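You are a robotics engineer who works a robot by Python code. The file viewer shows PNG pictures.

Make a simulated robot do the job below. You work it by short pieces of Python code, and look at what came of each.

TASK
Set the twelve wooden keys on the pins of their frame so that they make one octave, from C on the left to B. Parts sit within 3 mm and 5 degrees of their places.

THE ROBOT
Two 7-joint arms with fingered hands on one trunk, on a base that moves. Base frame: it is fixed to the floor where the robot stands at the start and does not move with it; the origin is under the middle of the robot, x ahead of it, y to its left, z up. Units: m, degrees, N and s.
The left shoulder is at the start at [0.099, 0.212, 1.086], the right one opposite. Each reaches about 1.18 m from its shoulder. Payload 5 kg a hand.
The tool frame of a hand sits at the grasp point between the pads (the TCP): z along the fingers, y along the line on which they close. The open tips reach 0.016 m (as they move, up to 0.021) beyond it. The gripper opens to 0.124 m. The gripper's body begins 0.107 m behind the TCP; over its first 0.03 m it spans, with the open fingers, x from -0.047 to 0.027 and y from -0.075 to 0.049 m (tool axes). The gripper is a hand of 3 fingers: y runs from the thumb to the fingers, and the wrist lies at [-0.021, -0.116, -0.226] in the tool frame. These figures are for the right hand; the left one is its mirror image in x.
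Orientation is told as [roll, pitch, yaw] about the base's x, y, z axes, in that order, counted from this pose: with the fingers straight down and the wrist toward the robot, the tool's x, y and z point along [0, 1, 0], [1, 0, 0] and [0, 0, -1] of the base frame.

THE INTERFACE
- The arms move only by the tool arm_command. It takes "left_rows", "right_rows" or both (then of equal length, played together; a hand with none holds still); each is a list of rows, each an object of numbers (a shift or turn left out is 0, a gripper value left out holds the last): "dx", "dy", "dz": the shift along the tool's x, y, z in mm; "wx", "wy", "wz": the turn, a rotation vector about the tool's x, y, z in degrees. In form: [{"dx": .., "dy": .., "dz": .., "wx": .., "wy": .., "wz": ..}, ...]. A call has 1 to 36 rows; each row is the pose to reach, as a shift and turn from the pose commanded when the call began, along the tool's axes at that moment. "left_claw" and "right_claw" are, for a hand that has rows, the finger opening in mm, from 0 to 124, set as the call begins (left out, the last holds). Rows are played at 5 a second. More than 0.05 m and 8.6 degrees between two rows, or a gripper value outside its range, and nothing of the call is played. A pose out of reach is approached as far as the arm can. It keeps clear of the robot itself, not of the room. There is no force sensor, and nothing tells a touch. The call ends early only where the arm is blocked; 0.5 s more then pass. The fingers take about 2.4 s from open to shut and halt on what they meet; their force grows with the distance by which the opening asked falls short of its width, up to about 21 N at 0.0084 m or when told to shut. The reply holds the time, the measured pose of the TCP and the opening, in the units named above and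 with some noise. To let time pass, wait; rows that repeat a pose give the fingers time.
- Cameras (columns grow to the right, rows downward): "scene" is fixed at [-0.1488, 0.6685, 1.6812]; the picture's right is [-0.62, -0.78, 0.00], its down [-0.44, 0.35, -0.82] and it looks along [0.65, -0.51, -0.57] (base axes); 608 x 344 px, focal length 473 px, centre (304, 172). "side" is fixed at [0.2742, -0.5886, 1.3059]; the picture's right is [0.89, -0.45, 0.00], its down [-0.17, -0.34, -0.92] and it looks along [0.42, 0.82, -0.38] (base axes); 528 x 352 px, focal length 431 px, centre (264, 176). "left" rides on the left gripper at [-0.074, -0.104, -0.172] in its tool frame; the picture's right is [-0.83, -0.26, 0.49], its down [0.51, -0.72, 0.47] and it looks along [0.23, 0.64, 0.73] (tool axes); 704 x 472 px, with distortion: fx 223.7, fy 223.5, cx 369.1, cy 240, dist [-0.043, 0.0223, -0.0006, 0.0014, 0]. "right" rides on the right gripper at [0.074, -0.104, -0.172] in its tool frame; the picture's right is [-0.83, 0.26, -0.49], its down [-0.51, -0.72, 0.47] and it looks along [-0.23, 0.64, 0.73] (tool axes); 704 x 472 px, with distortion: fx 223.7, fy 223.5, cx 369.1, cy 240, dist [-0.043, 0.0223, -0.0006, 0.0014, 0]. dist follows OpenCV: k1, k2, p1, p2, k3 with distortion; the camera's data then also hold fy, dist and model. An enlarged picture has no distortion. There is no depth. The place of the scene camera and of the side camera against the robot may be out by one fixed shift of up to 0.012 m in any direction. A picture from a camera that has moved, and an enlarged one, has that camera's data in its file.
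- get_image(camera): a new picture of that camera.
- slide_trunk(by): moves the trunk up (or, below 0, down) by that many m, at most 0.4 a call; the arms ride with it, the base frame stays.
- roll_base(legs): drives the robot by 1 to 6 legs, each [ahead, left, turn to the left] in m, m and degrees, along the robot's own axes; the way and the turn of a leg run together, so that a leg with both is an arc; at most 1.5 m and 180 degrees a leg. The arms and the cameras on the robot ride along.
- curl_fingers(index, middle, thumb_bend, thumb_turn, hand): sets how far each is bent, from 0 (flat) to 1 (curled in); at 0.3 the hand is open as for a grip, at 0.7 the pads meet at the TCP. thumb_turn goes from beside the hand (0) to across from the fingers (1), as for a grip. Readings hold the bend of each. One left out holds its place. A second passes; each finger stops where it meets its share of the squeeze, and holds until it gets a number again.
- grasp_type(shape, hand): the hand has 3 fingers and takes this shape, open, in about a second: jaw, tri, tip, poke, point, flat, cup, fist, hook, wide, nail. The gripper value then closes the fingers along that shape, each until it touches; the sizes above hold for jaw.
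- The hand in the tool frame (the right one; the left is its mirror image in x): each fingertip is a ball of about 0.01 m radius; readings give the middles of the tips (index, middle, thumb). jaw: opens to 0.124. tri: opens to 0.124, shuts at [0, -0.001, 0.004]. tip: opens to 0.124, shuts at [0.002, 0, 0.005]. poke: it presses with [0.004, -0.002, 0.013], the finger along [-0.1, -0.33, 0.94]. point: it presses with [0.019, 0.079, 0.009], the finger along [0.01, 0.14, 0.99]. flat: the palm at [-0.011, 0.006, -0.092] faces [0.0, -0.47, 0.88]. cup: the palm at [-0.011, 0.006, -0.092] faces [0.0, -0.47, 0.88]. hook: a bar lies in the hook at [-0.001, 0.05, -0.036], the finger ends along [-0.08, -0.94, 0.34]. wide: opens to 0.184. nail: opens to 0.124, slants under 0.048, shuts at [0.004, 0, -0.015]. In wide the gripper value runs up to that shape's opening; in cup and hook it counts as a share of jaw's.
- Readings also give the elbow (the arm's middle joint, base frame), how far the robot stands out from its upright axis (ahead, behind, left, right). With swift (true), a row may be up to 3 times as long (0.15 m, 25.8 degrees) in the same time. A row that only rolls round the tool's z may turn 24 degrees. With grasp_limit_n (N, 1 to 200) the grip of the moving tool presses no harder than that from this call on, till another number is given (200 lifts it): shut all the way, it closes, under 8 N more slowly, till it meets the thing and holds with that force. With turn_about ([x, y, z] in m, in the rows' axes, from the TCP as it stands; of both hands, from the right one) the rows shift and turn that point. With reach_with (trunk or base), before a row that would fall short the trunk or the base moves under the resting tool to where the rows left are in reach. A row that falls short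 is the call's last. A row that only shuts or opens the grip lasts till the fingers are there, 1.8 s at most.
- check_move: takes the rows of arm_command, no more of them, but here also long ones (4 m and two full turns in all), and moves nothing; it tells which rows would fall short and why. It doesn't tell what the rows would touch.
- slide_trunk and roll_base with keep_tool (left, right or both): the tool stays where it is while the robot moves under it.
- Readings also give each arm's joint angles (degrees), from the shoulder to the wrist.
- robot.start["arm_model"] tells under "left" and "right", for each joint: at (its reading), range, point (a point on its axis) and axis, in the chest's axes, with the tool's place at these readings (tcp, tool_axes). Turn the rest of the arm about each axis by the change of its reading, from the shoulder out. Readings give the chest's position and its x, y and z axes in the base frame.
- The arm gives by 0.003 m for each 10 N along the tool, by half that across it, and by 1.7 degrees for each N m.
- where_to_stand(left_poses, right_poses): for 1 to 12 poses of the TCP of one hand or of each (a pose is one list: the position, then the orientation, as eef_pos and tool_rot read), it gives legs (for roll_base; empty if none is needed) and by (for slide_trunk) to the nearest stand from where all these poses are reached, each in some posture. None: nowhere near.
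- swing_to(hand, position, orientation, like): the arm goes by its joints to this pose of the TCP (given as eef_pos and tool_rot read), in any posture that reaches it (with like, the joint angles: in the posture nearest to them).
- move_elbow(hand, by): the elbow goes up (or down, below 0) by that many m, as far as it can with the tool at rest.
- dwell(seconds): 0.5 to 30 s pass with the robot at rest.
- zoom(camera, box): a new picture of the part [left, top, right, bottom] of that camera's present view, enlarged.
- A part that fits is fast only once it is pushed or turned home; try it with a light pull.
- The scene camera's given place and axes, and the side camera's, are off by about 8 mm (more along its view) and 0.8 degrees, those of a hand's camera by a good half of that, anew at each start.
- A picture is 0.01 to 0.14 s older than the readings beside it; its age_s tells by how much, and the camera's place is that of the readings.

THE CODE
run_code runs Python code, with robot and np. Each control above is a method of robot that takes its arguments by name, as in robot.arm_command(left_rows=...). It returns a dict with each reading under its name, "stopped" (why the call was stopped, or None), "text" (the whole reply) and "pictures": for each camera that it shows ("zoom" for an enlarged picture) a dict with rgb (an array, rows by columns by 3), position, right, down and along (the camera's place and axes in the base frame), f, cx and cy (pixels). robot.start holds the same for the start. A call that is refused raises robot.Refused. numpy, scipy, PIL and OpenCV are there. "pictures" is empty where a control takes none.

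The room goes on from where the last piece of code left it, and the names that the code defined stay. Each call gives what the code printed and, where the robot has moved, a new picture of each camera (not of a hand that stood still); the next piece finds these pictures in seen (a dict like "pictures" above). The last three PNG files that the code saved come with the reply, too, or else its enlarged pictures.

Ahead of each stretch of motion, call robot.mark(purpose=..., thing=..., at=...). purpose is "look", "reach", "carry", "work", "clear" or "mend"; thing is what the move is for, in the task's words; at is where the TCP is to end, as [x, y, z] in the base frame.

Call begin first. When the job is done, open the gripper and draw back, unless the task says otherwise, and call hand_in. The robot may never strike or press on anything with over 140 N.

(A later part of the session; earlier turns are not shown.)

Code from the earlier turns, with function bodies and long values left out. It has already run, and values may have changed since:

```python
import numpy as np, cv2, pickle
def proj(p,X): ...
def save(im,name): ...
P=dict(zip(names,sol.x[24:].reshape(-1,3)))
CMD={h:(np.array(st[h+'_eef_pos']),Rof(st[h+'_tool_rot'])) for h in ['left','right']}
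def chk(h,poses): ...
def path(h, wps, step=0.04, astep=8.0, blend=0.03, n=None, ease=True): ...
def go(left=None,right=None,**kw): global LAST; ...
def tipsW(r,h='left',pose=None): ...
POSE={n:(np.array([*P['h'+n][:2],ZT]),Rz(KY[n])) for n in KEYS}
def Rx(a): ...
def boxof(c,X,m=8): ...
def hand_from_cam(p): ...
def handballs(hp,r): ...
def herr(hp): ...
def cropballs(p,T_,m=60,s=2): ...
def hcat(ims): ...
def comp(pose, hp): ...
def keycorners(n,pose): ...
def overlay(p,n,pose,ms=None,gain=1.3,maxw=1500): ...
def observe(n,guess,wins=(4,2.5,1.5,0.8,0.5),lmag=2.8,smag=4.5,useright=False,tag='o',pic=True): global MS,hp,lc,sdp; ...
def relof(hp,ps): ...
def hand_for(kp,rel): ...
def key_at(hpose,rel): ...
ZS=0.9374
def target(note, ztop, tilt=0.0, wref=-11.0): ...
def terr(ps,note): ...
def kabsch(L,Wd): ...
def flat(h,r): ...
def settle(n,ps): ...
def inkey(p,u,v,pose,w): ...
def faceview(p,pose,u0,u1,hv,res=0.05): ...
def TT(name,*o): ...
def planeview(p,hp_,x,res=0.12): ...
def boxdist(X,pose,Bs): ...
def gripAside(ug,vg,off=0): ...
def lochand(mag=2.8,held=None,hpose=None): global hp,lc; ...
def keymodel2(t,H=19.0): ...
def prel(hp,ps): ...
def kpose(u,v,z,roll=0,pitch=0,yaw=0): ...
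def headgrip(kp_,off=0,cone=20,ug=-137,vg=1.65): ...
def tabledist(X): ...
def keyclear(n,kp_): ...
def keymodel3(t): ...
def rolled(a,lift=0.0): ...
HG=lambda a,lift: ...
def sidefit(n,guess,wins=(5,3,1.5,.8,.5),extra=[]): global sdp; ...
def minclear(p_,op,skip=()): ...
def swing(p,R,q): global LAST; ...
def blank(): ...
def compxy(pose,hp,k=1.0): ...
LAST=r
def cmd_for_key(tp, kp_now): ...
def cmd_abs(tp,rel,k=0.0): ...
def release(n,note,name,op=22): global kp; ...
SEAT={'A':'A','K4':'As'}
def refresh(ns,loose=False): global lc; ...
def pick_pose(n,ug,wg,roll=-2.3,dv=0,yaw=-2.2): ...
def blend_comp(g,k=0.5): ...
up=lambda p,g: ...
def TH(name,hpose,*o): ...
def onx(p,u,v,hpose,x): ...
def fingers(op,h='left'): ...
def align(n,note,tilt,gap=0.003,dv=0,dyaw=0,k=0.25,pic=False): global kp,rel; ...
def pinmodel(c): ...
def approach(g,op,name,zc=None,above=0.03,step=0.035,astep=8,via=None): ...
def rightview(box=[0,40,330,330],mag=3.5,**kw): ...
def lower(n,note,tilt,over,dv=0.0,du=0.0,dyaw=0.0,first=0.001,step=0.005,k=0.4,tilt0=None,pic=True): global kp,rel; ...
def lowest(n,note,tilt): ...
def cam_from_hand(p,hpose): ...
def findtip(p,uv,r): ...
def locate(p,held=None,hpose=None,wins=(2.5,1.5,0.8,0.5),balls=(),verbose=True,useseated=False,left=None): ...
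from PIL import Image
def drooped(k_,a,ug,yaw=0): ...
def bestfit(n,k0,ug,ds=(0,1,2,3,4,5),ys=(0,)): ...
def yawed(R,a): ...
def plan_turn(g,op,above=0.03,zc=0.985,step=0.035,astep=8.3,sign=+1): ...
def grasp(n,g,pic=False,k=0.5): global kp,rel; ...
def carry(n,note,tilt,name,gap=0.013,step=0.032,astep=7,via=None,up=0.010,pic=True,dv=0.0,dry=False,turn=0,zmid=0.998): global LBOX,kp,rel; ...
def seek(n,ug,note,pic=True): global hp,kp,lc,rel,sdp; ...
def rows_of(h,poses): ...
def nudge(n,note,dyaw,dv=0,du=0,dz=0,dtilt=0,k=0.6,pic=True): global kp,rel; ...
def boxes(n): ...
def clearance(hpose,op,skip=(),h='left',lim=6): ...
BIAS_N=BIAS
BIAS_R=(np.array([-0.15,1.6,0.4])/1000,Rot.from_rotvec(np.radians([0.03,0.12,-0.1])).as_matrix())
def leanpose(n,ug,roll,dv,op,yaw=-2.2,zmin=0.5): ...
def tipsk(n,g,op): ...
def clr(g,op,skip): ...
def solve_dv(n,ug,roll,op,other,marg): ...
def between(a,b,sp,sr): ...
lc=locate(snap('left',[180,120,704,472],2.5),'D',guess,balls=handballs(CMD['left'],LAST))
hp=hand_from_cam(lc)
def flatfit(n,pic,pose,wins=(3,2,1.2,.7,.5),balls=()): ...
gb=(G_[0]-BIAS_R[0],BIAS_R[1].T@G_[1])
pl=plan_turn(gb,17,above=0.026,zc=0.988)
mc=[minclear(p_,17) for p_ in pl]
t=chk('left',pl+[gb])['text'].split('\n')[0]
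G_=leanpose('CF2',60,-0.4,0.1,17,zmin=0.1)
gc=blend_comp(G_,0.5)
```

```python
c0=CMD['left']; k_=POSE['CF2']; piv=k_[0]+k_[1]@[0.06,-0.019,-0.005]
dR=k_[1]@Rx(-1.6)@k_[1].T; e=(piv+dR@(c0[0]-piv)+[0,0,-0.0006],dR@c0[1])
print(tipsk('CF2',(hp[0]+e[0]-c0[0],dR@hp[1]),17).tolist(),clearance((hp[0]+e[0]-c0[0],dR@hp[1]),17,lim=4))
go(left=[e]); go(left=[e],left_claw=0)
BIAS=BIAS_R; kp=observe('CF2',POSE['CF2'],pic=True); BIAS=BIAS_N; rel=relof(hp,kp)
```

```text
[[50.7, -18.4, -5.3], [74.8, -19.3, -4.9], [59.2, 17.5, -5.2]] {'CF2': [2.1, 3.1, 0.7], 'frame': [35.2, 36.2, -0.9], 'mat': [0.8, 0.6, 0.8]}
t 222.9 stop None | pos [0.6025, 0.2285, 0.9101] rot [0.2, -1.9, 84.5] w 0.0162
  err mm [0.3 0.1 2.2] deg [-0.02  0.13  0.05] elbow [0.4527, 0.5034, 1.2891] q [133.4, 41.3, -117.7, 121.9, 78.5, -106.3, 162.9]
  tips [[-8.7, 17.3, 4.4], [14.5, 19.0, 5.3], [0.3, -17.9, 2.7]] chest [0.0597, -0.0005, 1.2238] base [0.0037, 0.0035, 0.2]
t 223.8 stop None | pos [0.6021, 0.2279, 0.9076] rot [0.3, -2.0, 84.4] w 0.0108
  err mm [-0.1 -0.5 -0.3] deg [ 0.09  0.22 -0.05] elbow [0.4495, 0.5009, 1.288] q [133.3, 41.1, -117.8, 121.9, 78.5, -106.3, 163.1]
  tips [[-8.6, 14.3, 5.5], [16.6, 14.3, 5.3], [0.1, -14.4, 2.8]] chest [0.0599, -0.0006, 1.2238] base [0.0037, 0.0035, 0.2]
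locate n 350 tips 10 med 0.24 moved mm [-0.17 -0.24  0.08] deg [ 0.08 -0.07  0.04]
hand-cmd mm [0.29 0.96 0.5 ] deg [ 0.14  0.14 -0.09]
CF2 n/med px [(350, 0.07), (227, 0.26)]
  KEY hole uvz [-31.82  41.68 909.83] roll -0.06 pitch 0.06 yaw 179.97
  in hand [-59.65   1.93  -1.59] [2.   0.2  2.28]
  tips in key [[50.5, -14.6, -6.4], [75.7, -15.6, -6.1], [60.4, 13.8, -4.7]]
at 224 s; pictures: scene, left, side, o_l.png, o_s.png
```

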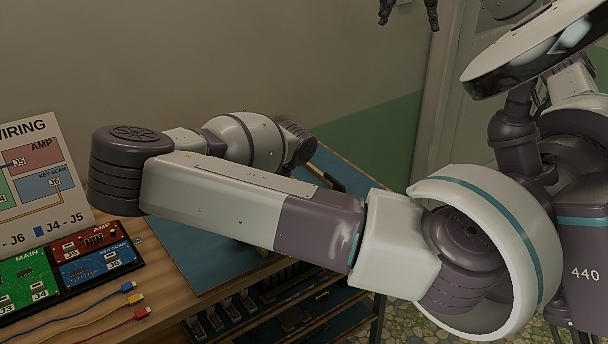

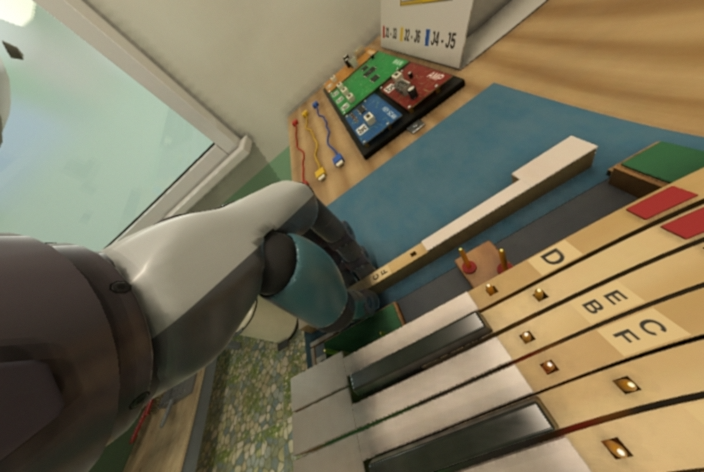

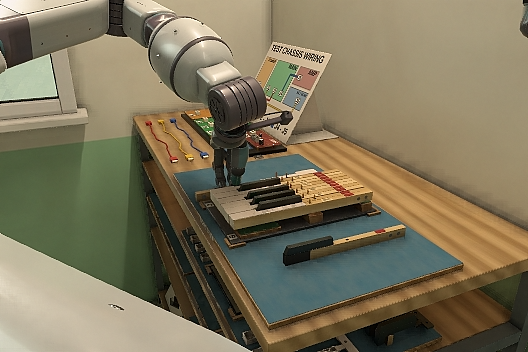

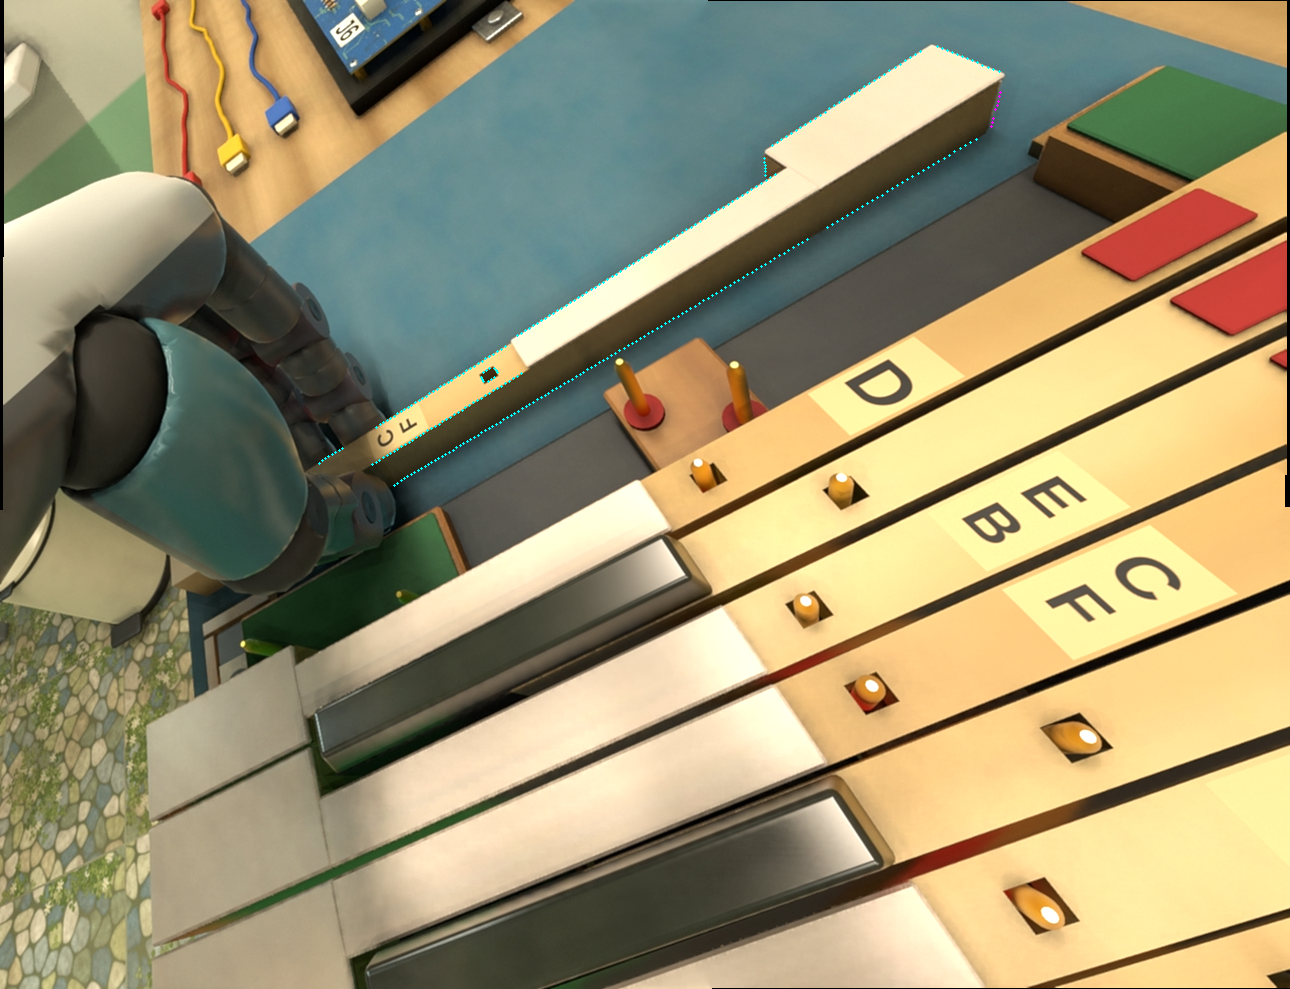

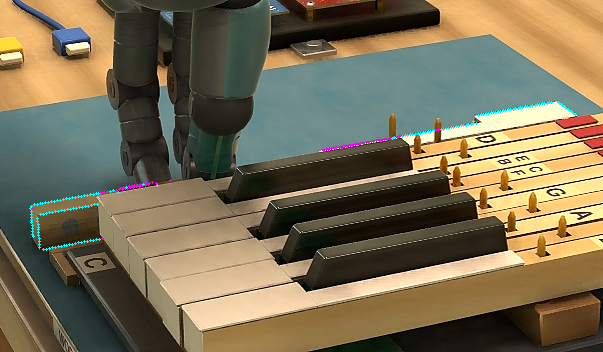

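```python
pl=carry('CF2','C',1.8,'key C',gap=0.011,up=0.019,dv=1.5,turn=-1,astep=7.6,zmid=1.002,dry=True); print([minclear(p_,10,skip=['CF2']) for p_ in pl[:6]]); blank()
```

```text
28 [('mat', 10.0), ('frame', 18.4), ('pins', 25.8), ('pins', 19.9), ('pins', 19.3), ('pins', 22.8), ('pins', 26.7), ('K2', 28.4), ('K2', 29.5), ('K2', 32.0), ('K2', 33.0), ('K2', 32.8), ('K3', 31.8), ('K3', 31.1), ('K3', 30.6), ('K3', 30.0), ('K3', 29.4), ('K3', 28.7), ('K4', 27.8), ('K3', 26.7), ('K3', 26.1), ('K3', 26.4), ('K2', 25.8), ('K2', 24.7), ('K2', 24.6), ('K2', 27.6), ('pins', 20.6), ('pins', 11.2)]
drooped [('mat', -0.3), ('frame', 15.9), ('frame', 24.5), ('D', 15.5), ('pins', 14.8), ('pins', 17.5), ('pins', 21.6), ('pins', 24.3), ('K2', 25.6), ('K2', 27.8), ('K2', 28.8), ('K1', 27.6), ('K4', 24.4), ('K4', 22.9), ('K4', 22.3), ('K4', 21.5), ('K4', 20.4), ('K4', 19.1), ('K4', 17.7), ('K4', 16.8), ('K3', 16.7), ('K3', 17.9), ('K1', 17.6), ('K2', 16.7), ('K2', 16.8), ('K2', 20.5), ('D', 11.6), ('D', 3.5)]
every row is in reach
[('frame', 5.2), ('frame', 19.0), ('D', 42.2), ('D', 47.7), ('D', 48.9), ('D', 50.0)]
at 224 s; pictures: scene, side, x.png
```

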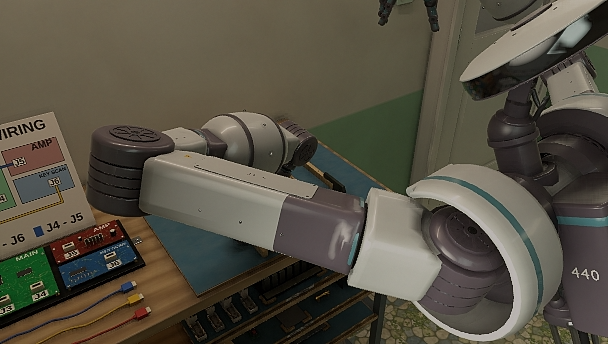

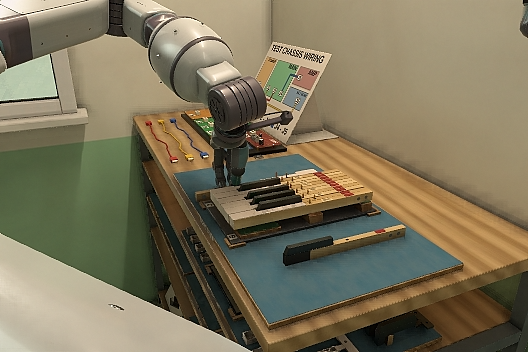

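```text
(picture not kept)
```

```python
carry('CF2','C',1.8,'key C',gap=0.011,up=0.019,dv=1.5,turn=-1,astep=7.6,zmid=1.002)
```

```text
28 [('mat', 10.0), ('frame', 18.4), ('pins', 25.8), ('pins', 19.9), ('pins', 19.3), ('pins', 22.8), ('pins', 26.7), ('K2', 28.4), ('K2', 29.5), ('K2', 32.0), ('K2', 33.0), ('K2', 32.8), ('K3', 31.8), ('K3', 31.1), ('K3', 30.6), ('K3', 30.0), ('K3', 29.4), ('K3', 28.7), ('K4', 27.8), ('K3', 26.7), ('K3', 26.1), ('K3', 26.4), ('K2', 25.8), ('K2', 24.7), ('K2', 24.6), ('K2', 27.6), ('pins', 20.6), ('pins', 11.2)]
drooped [('mat', -0.3), ('frame', 15.9), ('frame', 24.5), ('D', 15.5), ('pins', 14.8), ('pins', 17.5), ('pins', 21.6), ('pins', 24.3), ('K2', 25.6), ('K2', 27.8), ('K2', 28.8), ('K1', 27.6), ('K4', 24.4), ('K4', 22.9), ('K4', 22.3), ('K4', 21.5), ('K4', 20.4), ('K4', 19.1), ('K4', 17.7), ('K4', 16.8), ('K3', 16.7), ('K3', 17.9), ('K1', 17.6), ('K2', 16.7), ('K2', 16.8), ('K2', 20.5), ('D', 11.6), ('D', 3.5)]
every row is in reach
t 229.9 stop None | pos [0.7504, 0.1806, 0.978] rot [2.1, -2.1, -95.4] w 0.009
  err mm [-0.2  1.3  0.7] deg [-0.06 -0.05  0.2 ] elbow [0.4122, 0.5517, 1.2466] q [127.5, 49.4, -103.0, 89.8, 130.2, -62.2, -67.4]
  tips [[-8.6, 14.3, 5.5], [16.6, 14.3, 5.3], [0.4, -12.4, 4.2]] chest [0.0598, 0.0013, 1.2197] base [0.0037, 0.0035, 0.2]
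0 0 685 hole uvz [ -0.96   1.66 975.85] roll 0.45 pitch -3.18 yaw -0.35
1 0 687 hole uvz [ -0.96   1.66 975.85] roll 0.45 pitch -3.18 yaw -0.35
2 0 687 hole uvz [ -0.96   1.66 975.85] roll 0.45 pitch -3.18 yaw -0.35
3 0 686 hole uvz [ -0.96   1.66 975.85] roll 0.45 pitch -3.18 yaw -0.35
4 0 288 hole uvz [ -0.9   -0.38 973.11] roll 2.15 pitch -4.45 yaw 0.46
locate n 688 tips 10 med 0.19 moved mm [-0.72  0.27 -0.06] deg [-0.04 -0.12  0.08]
hand-cmd mm [-0.69  0.14  0.52] deg [ 0.01 -0.09  0.2 ]
CF2 n/med px [(347, 0.16), (417, 0.08)]
  KEY hole uvz [ -0.95   1.65 975.81] roll 0.45 pitch -3.18 yaw -0.35
  in hand [-59.54   1.35  -0.14] [ 2.54 -1.1   1.61]
  tips in key [[50.4, -14.7, -6.0], [75.6, -15.4, -6.2], [60.2, 11.8, -6.0]]
  hole bottom-pin [ 0.1   1.79 10.22] hole top-pin [-0.95  1.65 29.19] front slot-pin [ 0.28  2.6  23.78] over seat 38.41
at 230 s; pictures: scene, left, side, o_l.png, o_s.png
```

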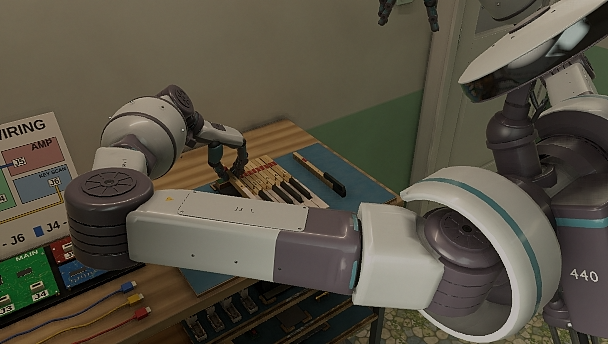

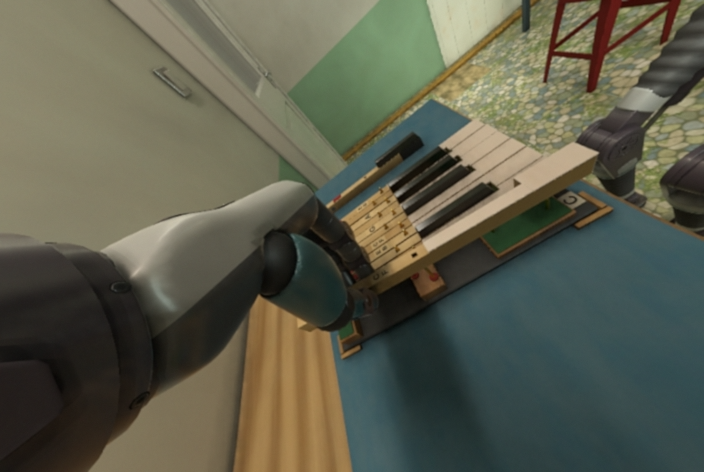

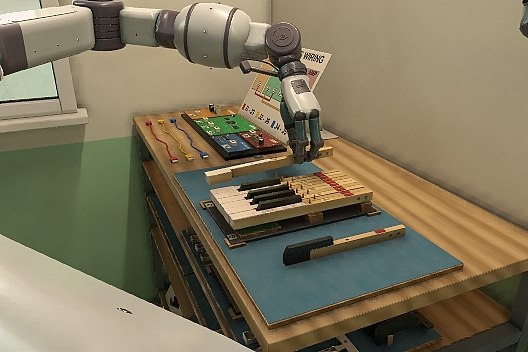

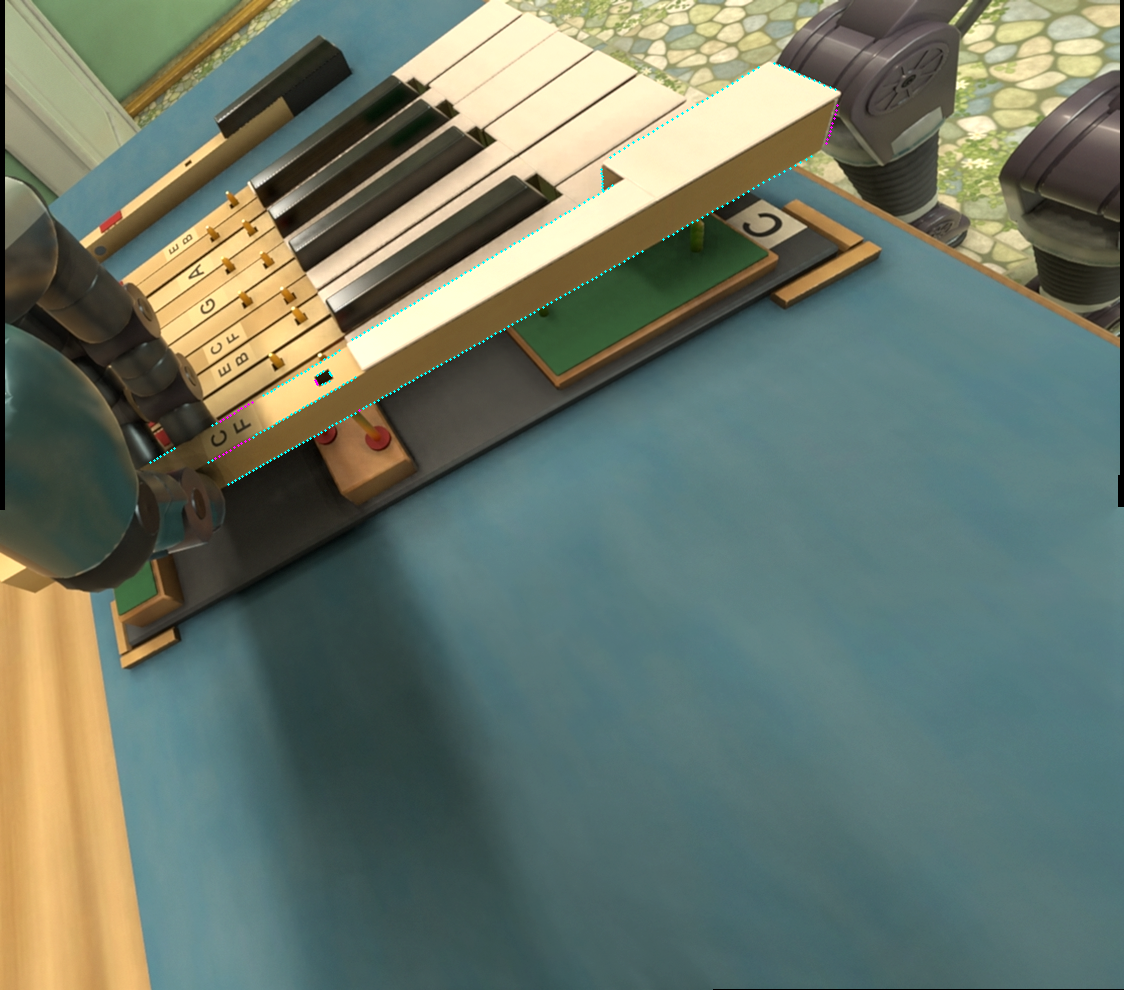

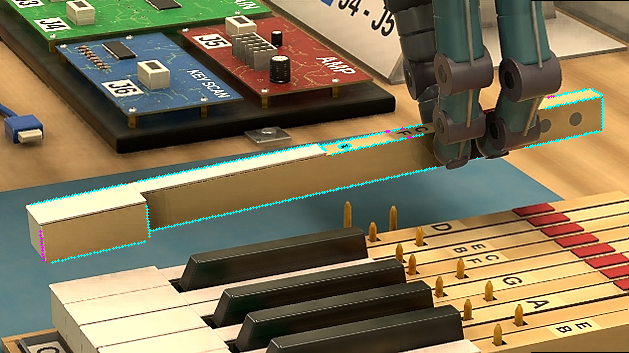

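```python
align('CF2','C',3.2,dv=0.2,dyaw=-0.03,k=0.3,pic=True); ov=lowest('CF2','C',4.6)
o=np.array(overlay(lc,'CF2',kp,MS[0])); c=proj(lc,kp[0][None])[0].astype(int)
save(np.array(Image.fromarray(o[c[1]-60:c[1]+80,c[0]-80:c[0]+100]).resize((900,700),Image.BICUBIC)),'h.png')
print(proj(lc,np.array([P['bC'],P['bCs']]))-c+[80,60])
```

```text
t 231.1 stop None | pos [0.7502, 0.1784, 0.9713] rot [1.9, -2.5, -95.3] w 0.009
  err mm [0.1 0.3 0.6] deg [ 0.08  0.21 -0.19] elbow [0.4148, 0.5508, 1.2452] q [126.7, 49.4, -102.8, 89.6, 130.2, -61.9, -67.8]
  tips [[-8.6, 14.3, 5.5], [16.6, 14.3, 5.3], [0.4, -12.4, 4.2]] chest [0.0598, 0.001, 1.2196] base [0.0037, 0.0035, 0.2]
locate n 682 tips 10 med 0.16 moved mm [ 0.62 -0.12  0.53] deg [ 0.08  0.14 -0.03]
hand-cmd mm [-0.55  0.23  0.12] deg [ 0.2   0.21 -0.25]
CF2 n/med px [(344, 0.15), (417, 0.08)]
  KEY hole uvz [ -1.26   0.54 969.07] roll 0.04 pitch -2.94 yaw -0.31
  in hand [-59.54   1.32  -0.14] [ 2.48 -1.12  1.6 ]
  tips in key [[50.4, -14.7, -6.0], [75.6, -15.4, -6.3], [60.2, 11.8, -6.0]]
  hole bottom-pin [-0.29  0.55  3.47] hole top-pin [-1.26  0.54 22.45] front slot-pin [-0.14  1.26 17.62] over seat 31.67
lowest 7.0 front pin engaged 11.0
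[[102.2162  88.5681]
 [ 45.8799  84.5048]]
at 231 s; pictures: scene, left, side, o_l.png, o_s.png, h.png
```

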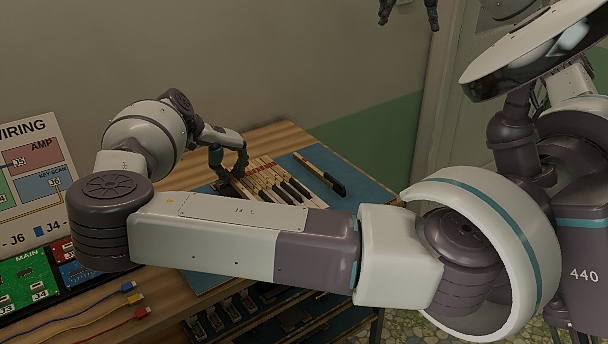

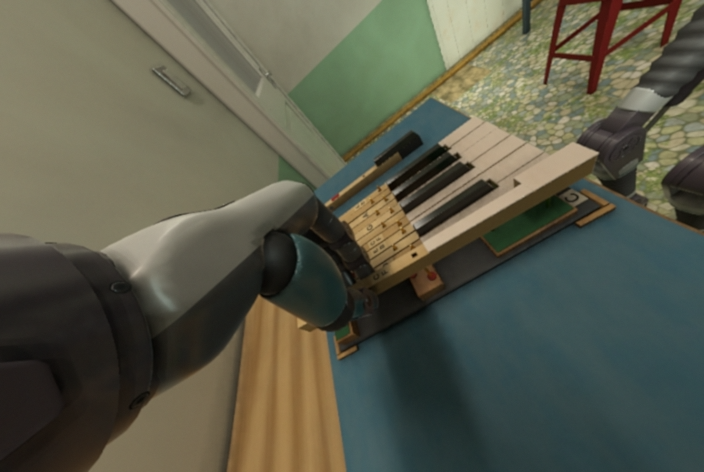

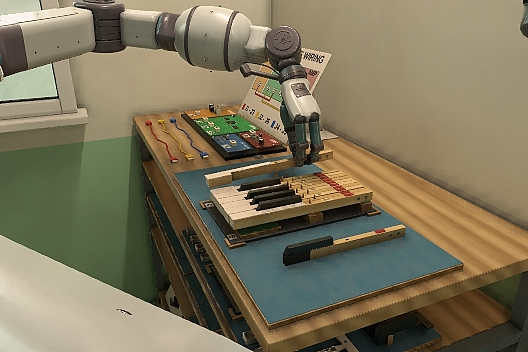

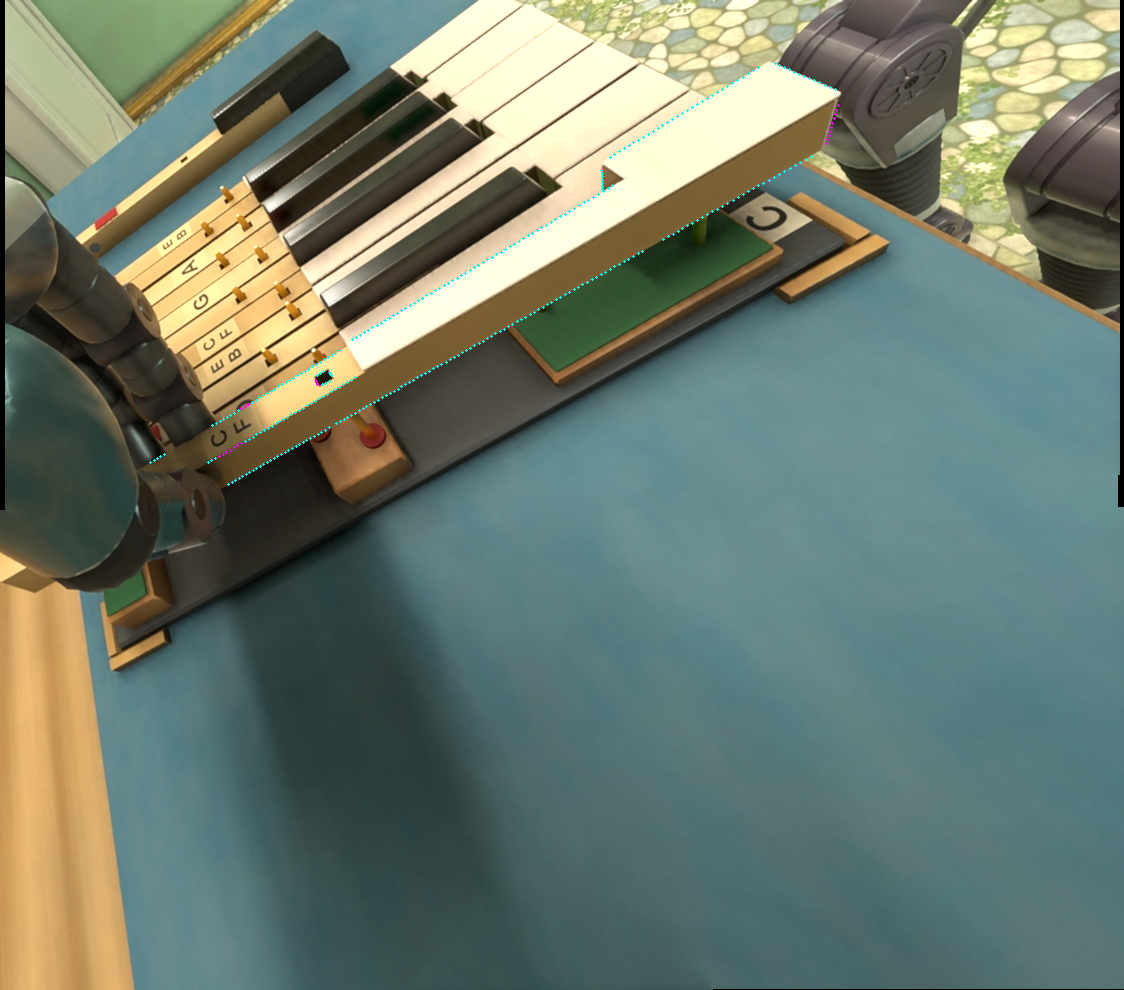

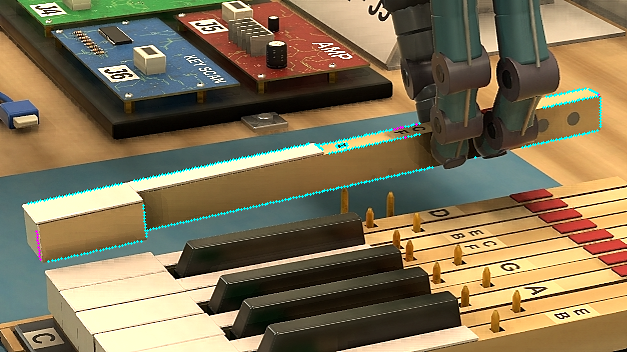

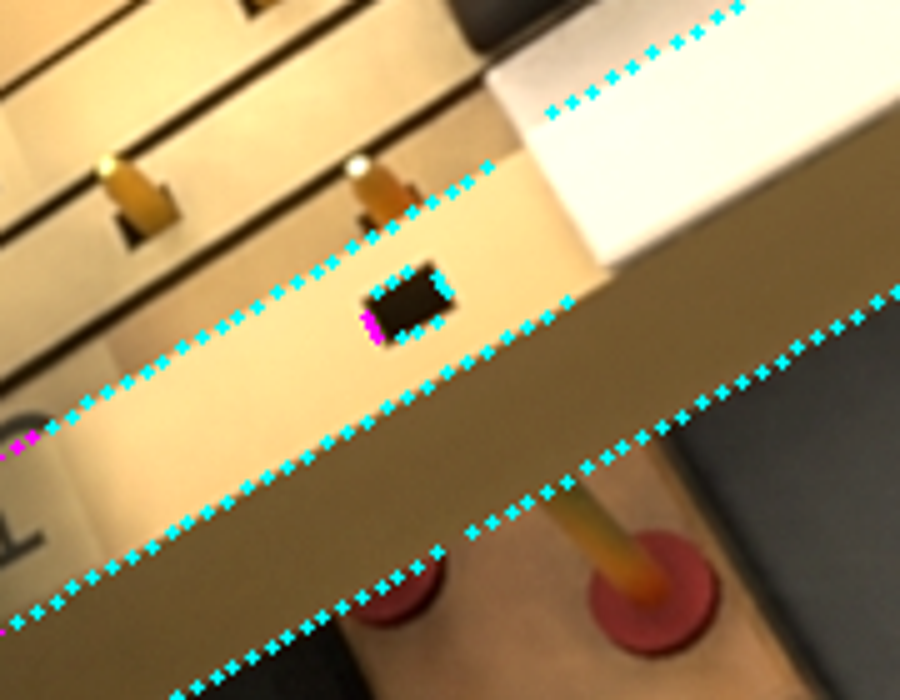

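```python
for ov in np.arange(20,0,-0.25):
    cl=clearance(hand_for(target('C',ZS+ov/1000,5.0),rel),22,skip=['CF2'],lim=99)
    if min(min(v) for v in cl.values())<0.4: break
print(ov,7.3-(ov-133*np.tan(np.radians(5.0))))
lower('CF2','C',5.0,ov+0.2,dv=0.1,du=0.15,dyaw=0.02,tilt0=3.0,k=0.45,first=0.0006)
```

```text
14.25 4.685992248947893
t 232.5 stop None | pos [0.7495, 0.1775, 0.9563] rot [3.7, -2.5, -94.9] w 0.009
  err mm [-0.5 -0.5  0.6] deg [0.04 0.33 0.06] elbow [0.4128, 0.5577, 1.24] q [126.6, 50.1, -103.8, 91.1, 129.3, -58.8, -68.3]
  tips [[-8.0, 14.6, 4.0], [16.6, 14.3, 5.3], [1.2, -13.3, 3.4]] chest [0.0614, 0.0004, 1.2178] base [0.0037, 0.0035, 0.2]
locate n 643 tips 11 med 0.17 moved mm [0.14 0.15 0.8 ] deg [0.09 0.16 0.07]
hand-cmd mm [-0.48 -0.13  0.8 ] deg [0.14 0.22 0.04]
CF2 n/med px [(344, 0.19), (307, 0.08)]
  KEY hole uvz [ -1.09  -0.5  952.69] roll 0.53 pitch -4.79 yaw 0.01
  in hand [-59.45   1.36  -0.07] [ 3.02 -1.05  1.4 ]
  tips in key [[51.0, -14.7, -4.2], [75.6, -15.1, -6.0], [60.9, 12.9, -5.3]]
  hole bottom-pin [  0.49  -0.32 -12.86] hole top-pin [-1.09 -0.5   6.07] front slot-pin [ 0.96 -0.35 -3.04] over seat 15.29
  finger clearance {'D': [5.2, 7.0, 29.1]}
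at 232 s; pictures: scene, left, side, o_l.png, o_s.png
```

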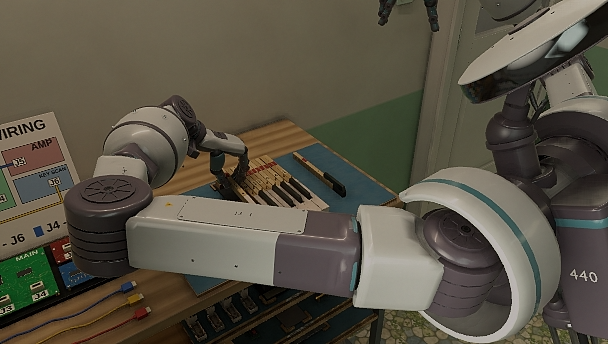

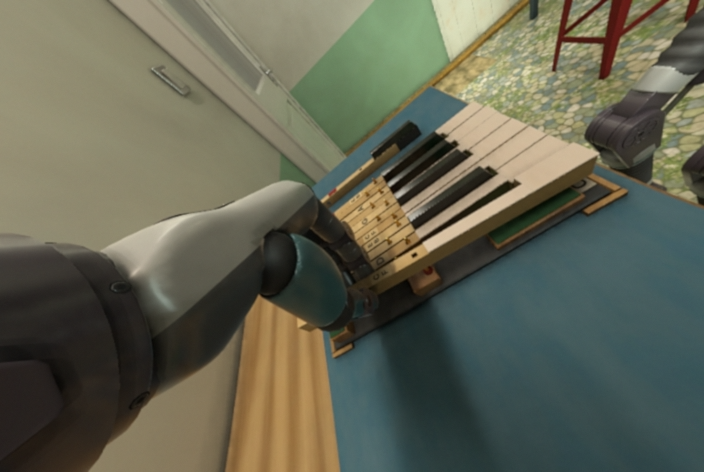

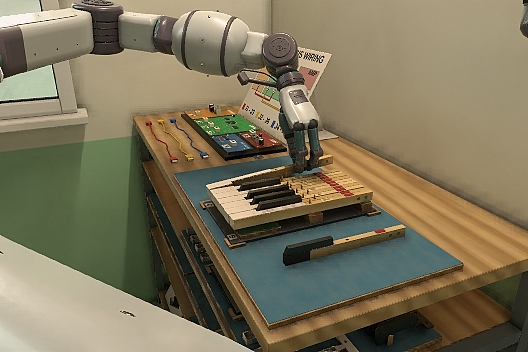

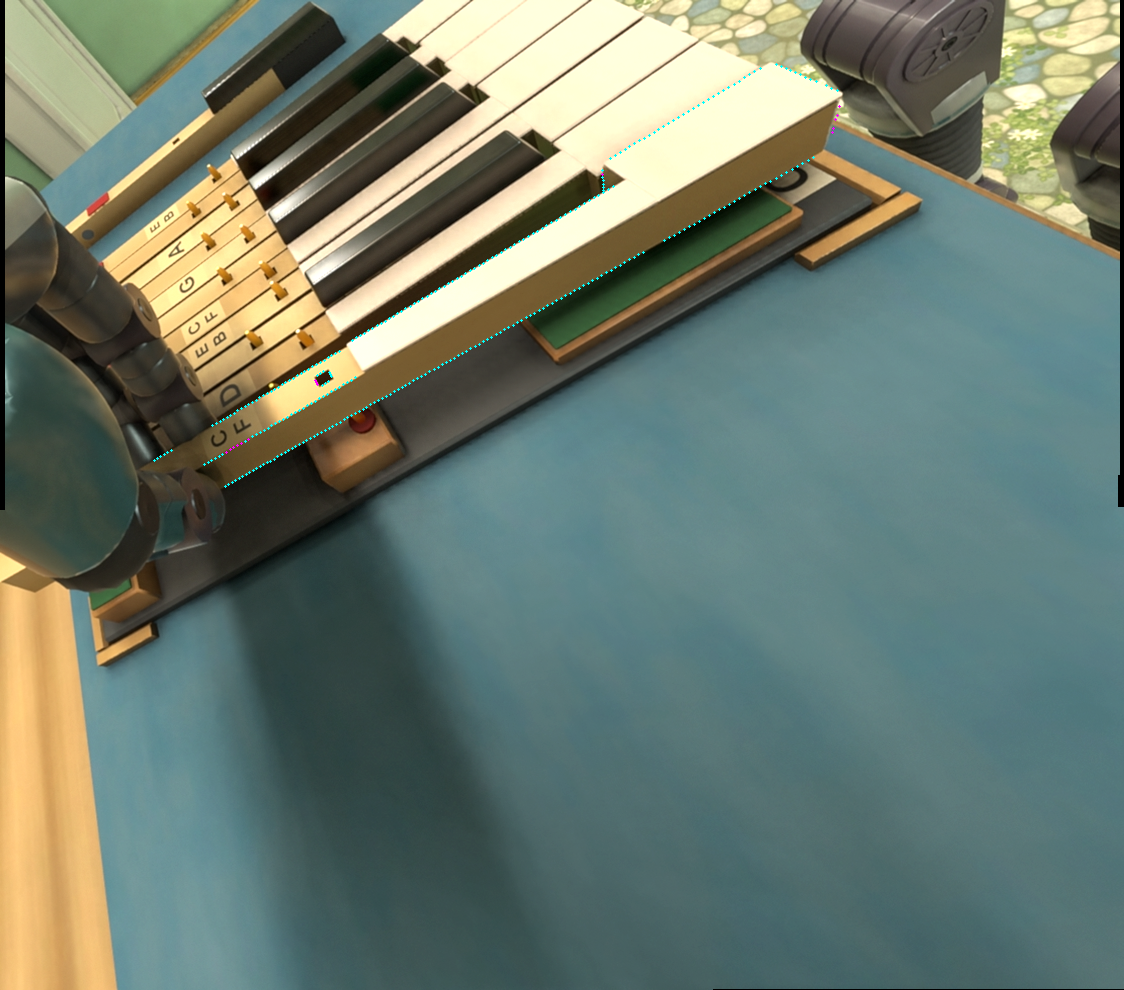

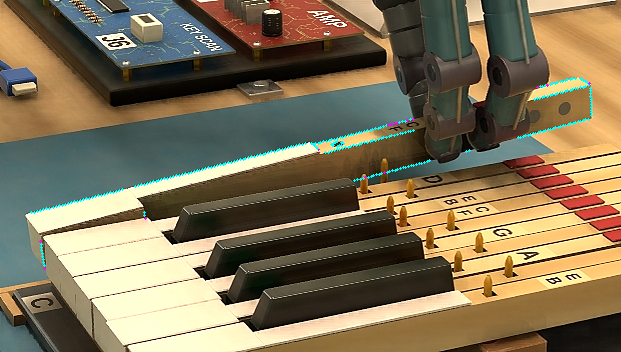

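```python
release('CF2','C','key C'); SEAT['CF2']='C'; refresh(['D','K2','K5'])
print(clearance(pick_pose('K5',58,-5.5),22,skip=['K5'],lim=20))
```

```text
t 233.9 stop None | pos [0.7493, 0.1766, 0.9556] rot [3.6, -2.5, -94.9] w 0.0209
  err mm [-0.7 -1.4 -0.1] deg [0.05 0.43 0.06] elbow [0.4128, 0.5577, 1.24] q [126.5, 50.1, -103.8, 91.1, 129.2, -58.8, -68.4]
  tips [[-8.3, 20.1, 5.1], [16.1, 21.4, 5.0], [0.9, -22.2, 3.7]] chest [0.0614, 0.0004, 1.2178] base [0.0037, 0.0035, 0.2]
locate n 675 tips 12 med 0.15 moved mm [0.34 0.01 0.21] deg [0.01 0.18 0.07]
hand-cmd mm [-0.31 -0.27 -0.14] deg [0.15 0.27 0.03]
CF2 n/med px [(366, 0.24), (249, 0.11)]
  KEY hole uvz [  0.71  -0.44 937.8 ] roll 1.08 pitch -0.00 yaw -0.23
  in hand [-58.75   0.54  13.97] [3.56 3.69 1.37]
  tips in key [[49.3, -20.0, 13.3], [73.6, -21.7, 15.1], [59.4, 22.1, 12.8]]
  hole bottom-pin [  0.72  -0.09 -27.82] hole top-pin [ 0.71 -0.44 -8.83] front slot-pin [ 0.7   0.45 -6.96] over seat 0.4
D hole uvz [  0.57 -29.06 937.66] roll 0.71 pitch -0.06 yaw 0.07 [(282, 0.22), (331, 0.17)]
K2 hole uvz [ 18.75 -42.99 937.69] roll -1.04 pitch -0.03 yaw -0.06 [(249, 0.1), (80, 0.21)]
K5 hole uvz [  18.13 -255.8   909.84] roll -0.36 pitch 0.01 yaw -0.78 [(432, 0.06), (342, 0.14)]
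{'mat': [0.9, 0.5, 0.2]}
at 234 s; pictures: scene, left, side, o_l.png, o_s.png
```

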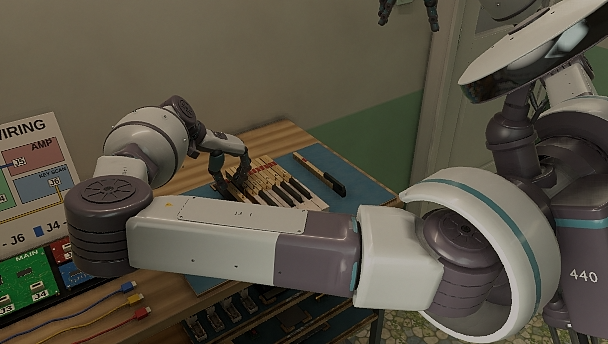

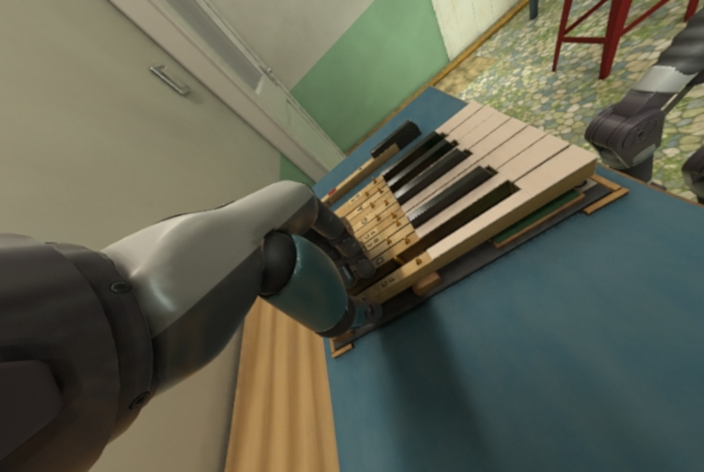

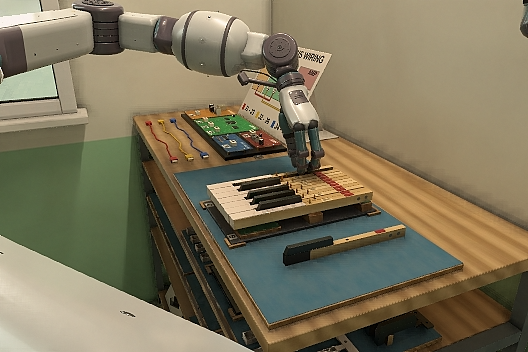

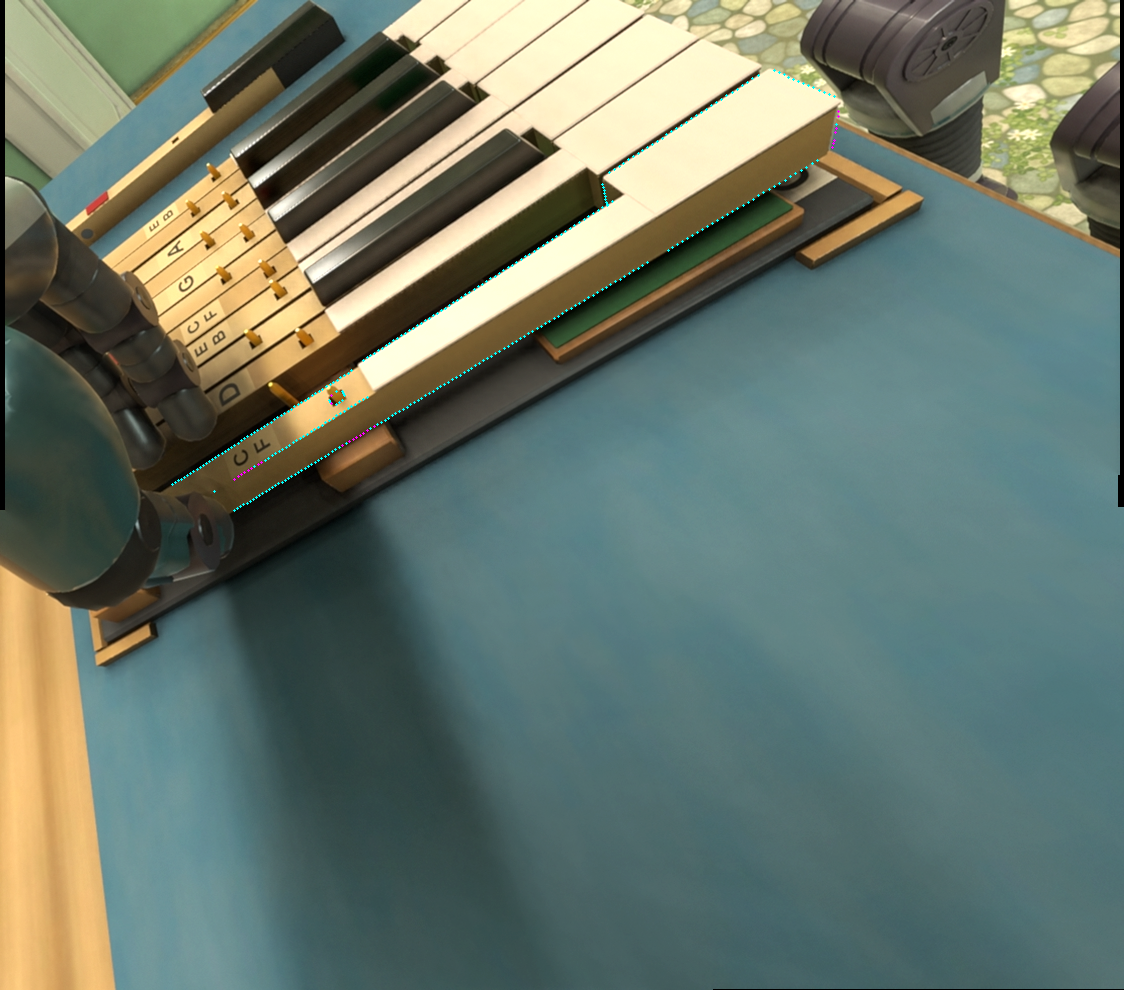

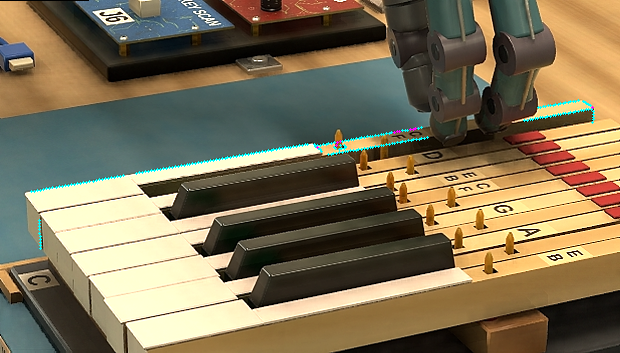

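```python
G_=pick_pose('K5',58,-5.6); approach(G_,22,'black key for C sharp',zc=0.982,above=0.028); refresh(['K5']); blank()
```

```text
11 rows; clear [('D', 12.1), ('CF2', 25.7), ('D', 24.3)] ('K5', 15.5)
t 236.6 stop None | pos [0.7515, -0.0793, 0.9362] rot [0.2, -2.3, -96.4] w 0.0215
  err mm [-0.9  0.7 -0.5] deg [-0.02 -0.2  -0.08] elbow [0.5252, 0.3842, 1.2399] q [124.1, 25.6, -104.1, 84.1, 126.7, -50.4, -53.1]
  tips [[-8.3, 20.1, 5.1], [16.1, 21.4, 5.0], [-0.4, -22.3, 4.4]] chest [0.0594, 0.0005, 1.2207] base [0.0037, 0.0036, 0.2]
locate n 307 tips 3 med 0.09 moved mm [-0.66  0.53 -0.61] deg [-0.07 -0.21 -0.02]
hand-cmd mm [ 0.06  0.29 -0.39] deg [ 0.05 -0.26 -0.09]
K5 hole uvz [  18.14 -255.8   909.82] roll -0.17 pitch -0.01 yaw -0.78 [(307, 0.05), (259, 0.1)]
at 237 s; pictures: scene, left, side, x.png
```

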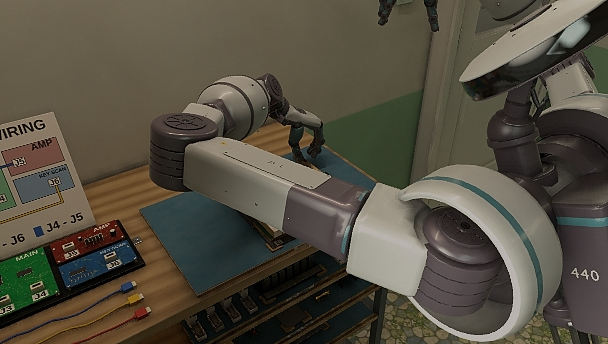

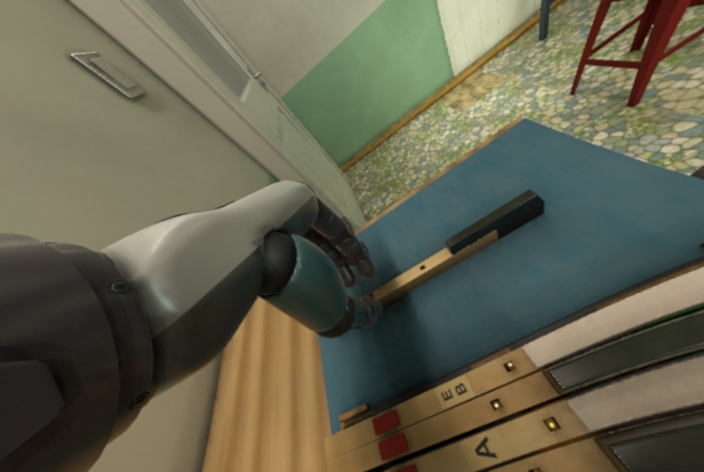

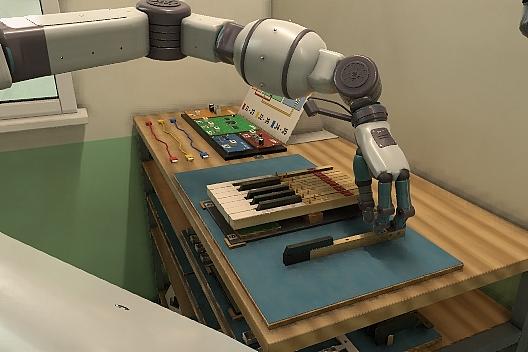

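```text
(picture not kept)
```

```python
G_=pick_pose('K5',58,-5.6); grasp('K5',G_,pic=True,k=0.25)
pl=carry('K5','Cs',2.6,'black key C sharp',gap=0.010,up=0.019,dv=0,dry=True,step=0.034)
```

```text
t 237.8 stop None | pos [0.7532, -0.0808, 0.9097] rot [0.0, -2.6, -96.3] w 0.0216
  err mm [ 0.9 -0.6  0.9] deg [-0.19 -0.07 -0.06] elbow [0.5265, 0.3847, 1.2245] q [122.8, 25.3, -104.8, 83.4, 126.8, -49.2, -54.4]
  tips [[-8.3, 20.1, 5.1], [16.1, 21.4, 5.0], [-0.4, -22.3, 4.4]] chest [0.0598, 0.0009, 1.2169] base [0.0037, 0.0035, 0.2]
t 239.4 stop None | pos [0.753, -0.0804, 0.9095] rot [-0.1, -2.3, -96.3] w 0.0065
  err mm [ 0.7 -0.2  0.7] deg [ 0.11 -0.   -0.06] elbow [0.5262, 0.3858, 1.2234] q [122.9, 25.3, -105.0, 83.4, 126.6, -49.3, -54.2]
  tips [[-7.4, 12.4, 3.6], [14.3, 10.6, 4.7], [0.0, -15.2, 2.8]] chest [0.0597, 0.001, 1.2169] base [0.0037, 0.0035, 0.2]
locate n 83 tips 3 med 0.26 moved mm [-0.77  1.71  0.06] deg [-0.33 -0.42 -0.36]
hand-cmd mm [0.23 0.37 1.4 ] deg [-0.21 -0.47 -0.43]
K5 n/med px [(241, 0.14), (247, 0.11)]
  KEY hole uvz [  17.93 -255.24  910.74] roll -1.59 pitch -0.44 yaw -0.96
  in hand [-58.48   0.88  -0.7 ] [1.07 0.01 2.35]
  tips in key [[50.6, -13.7, -4.0], [72.3, -12.8, -5.2], [59.1, 13.6, -3.7]]
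12 [('mat', 10.8), ('mat', 34.0), ('mat', 66.2), ('EB1', 72.0), ('EB1', 45.3), ('K4', 24.7), ('K4', 20.7), ('K3', 20.1), ('K2', 22.2), ('K2', 19.8), ('K2', 19.8), ('pins', 10.2)]
drooped [('mat', 2.0), ('mat', 24.7), ('mat', 56.8), ('EB1', 68.4), ('EB1', 39.1), ('K4', 17.6), ('K4', 11.5), ('K3', 11.3), ('K2', 14.5), ('K2', 10.3), ('CF2', 12.7), ('D', 3.4)]
every row is in reach
at 239 s; pictures: scene, left, side, o_l.png, o_s.png
```

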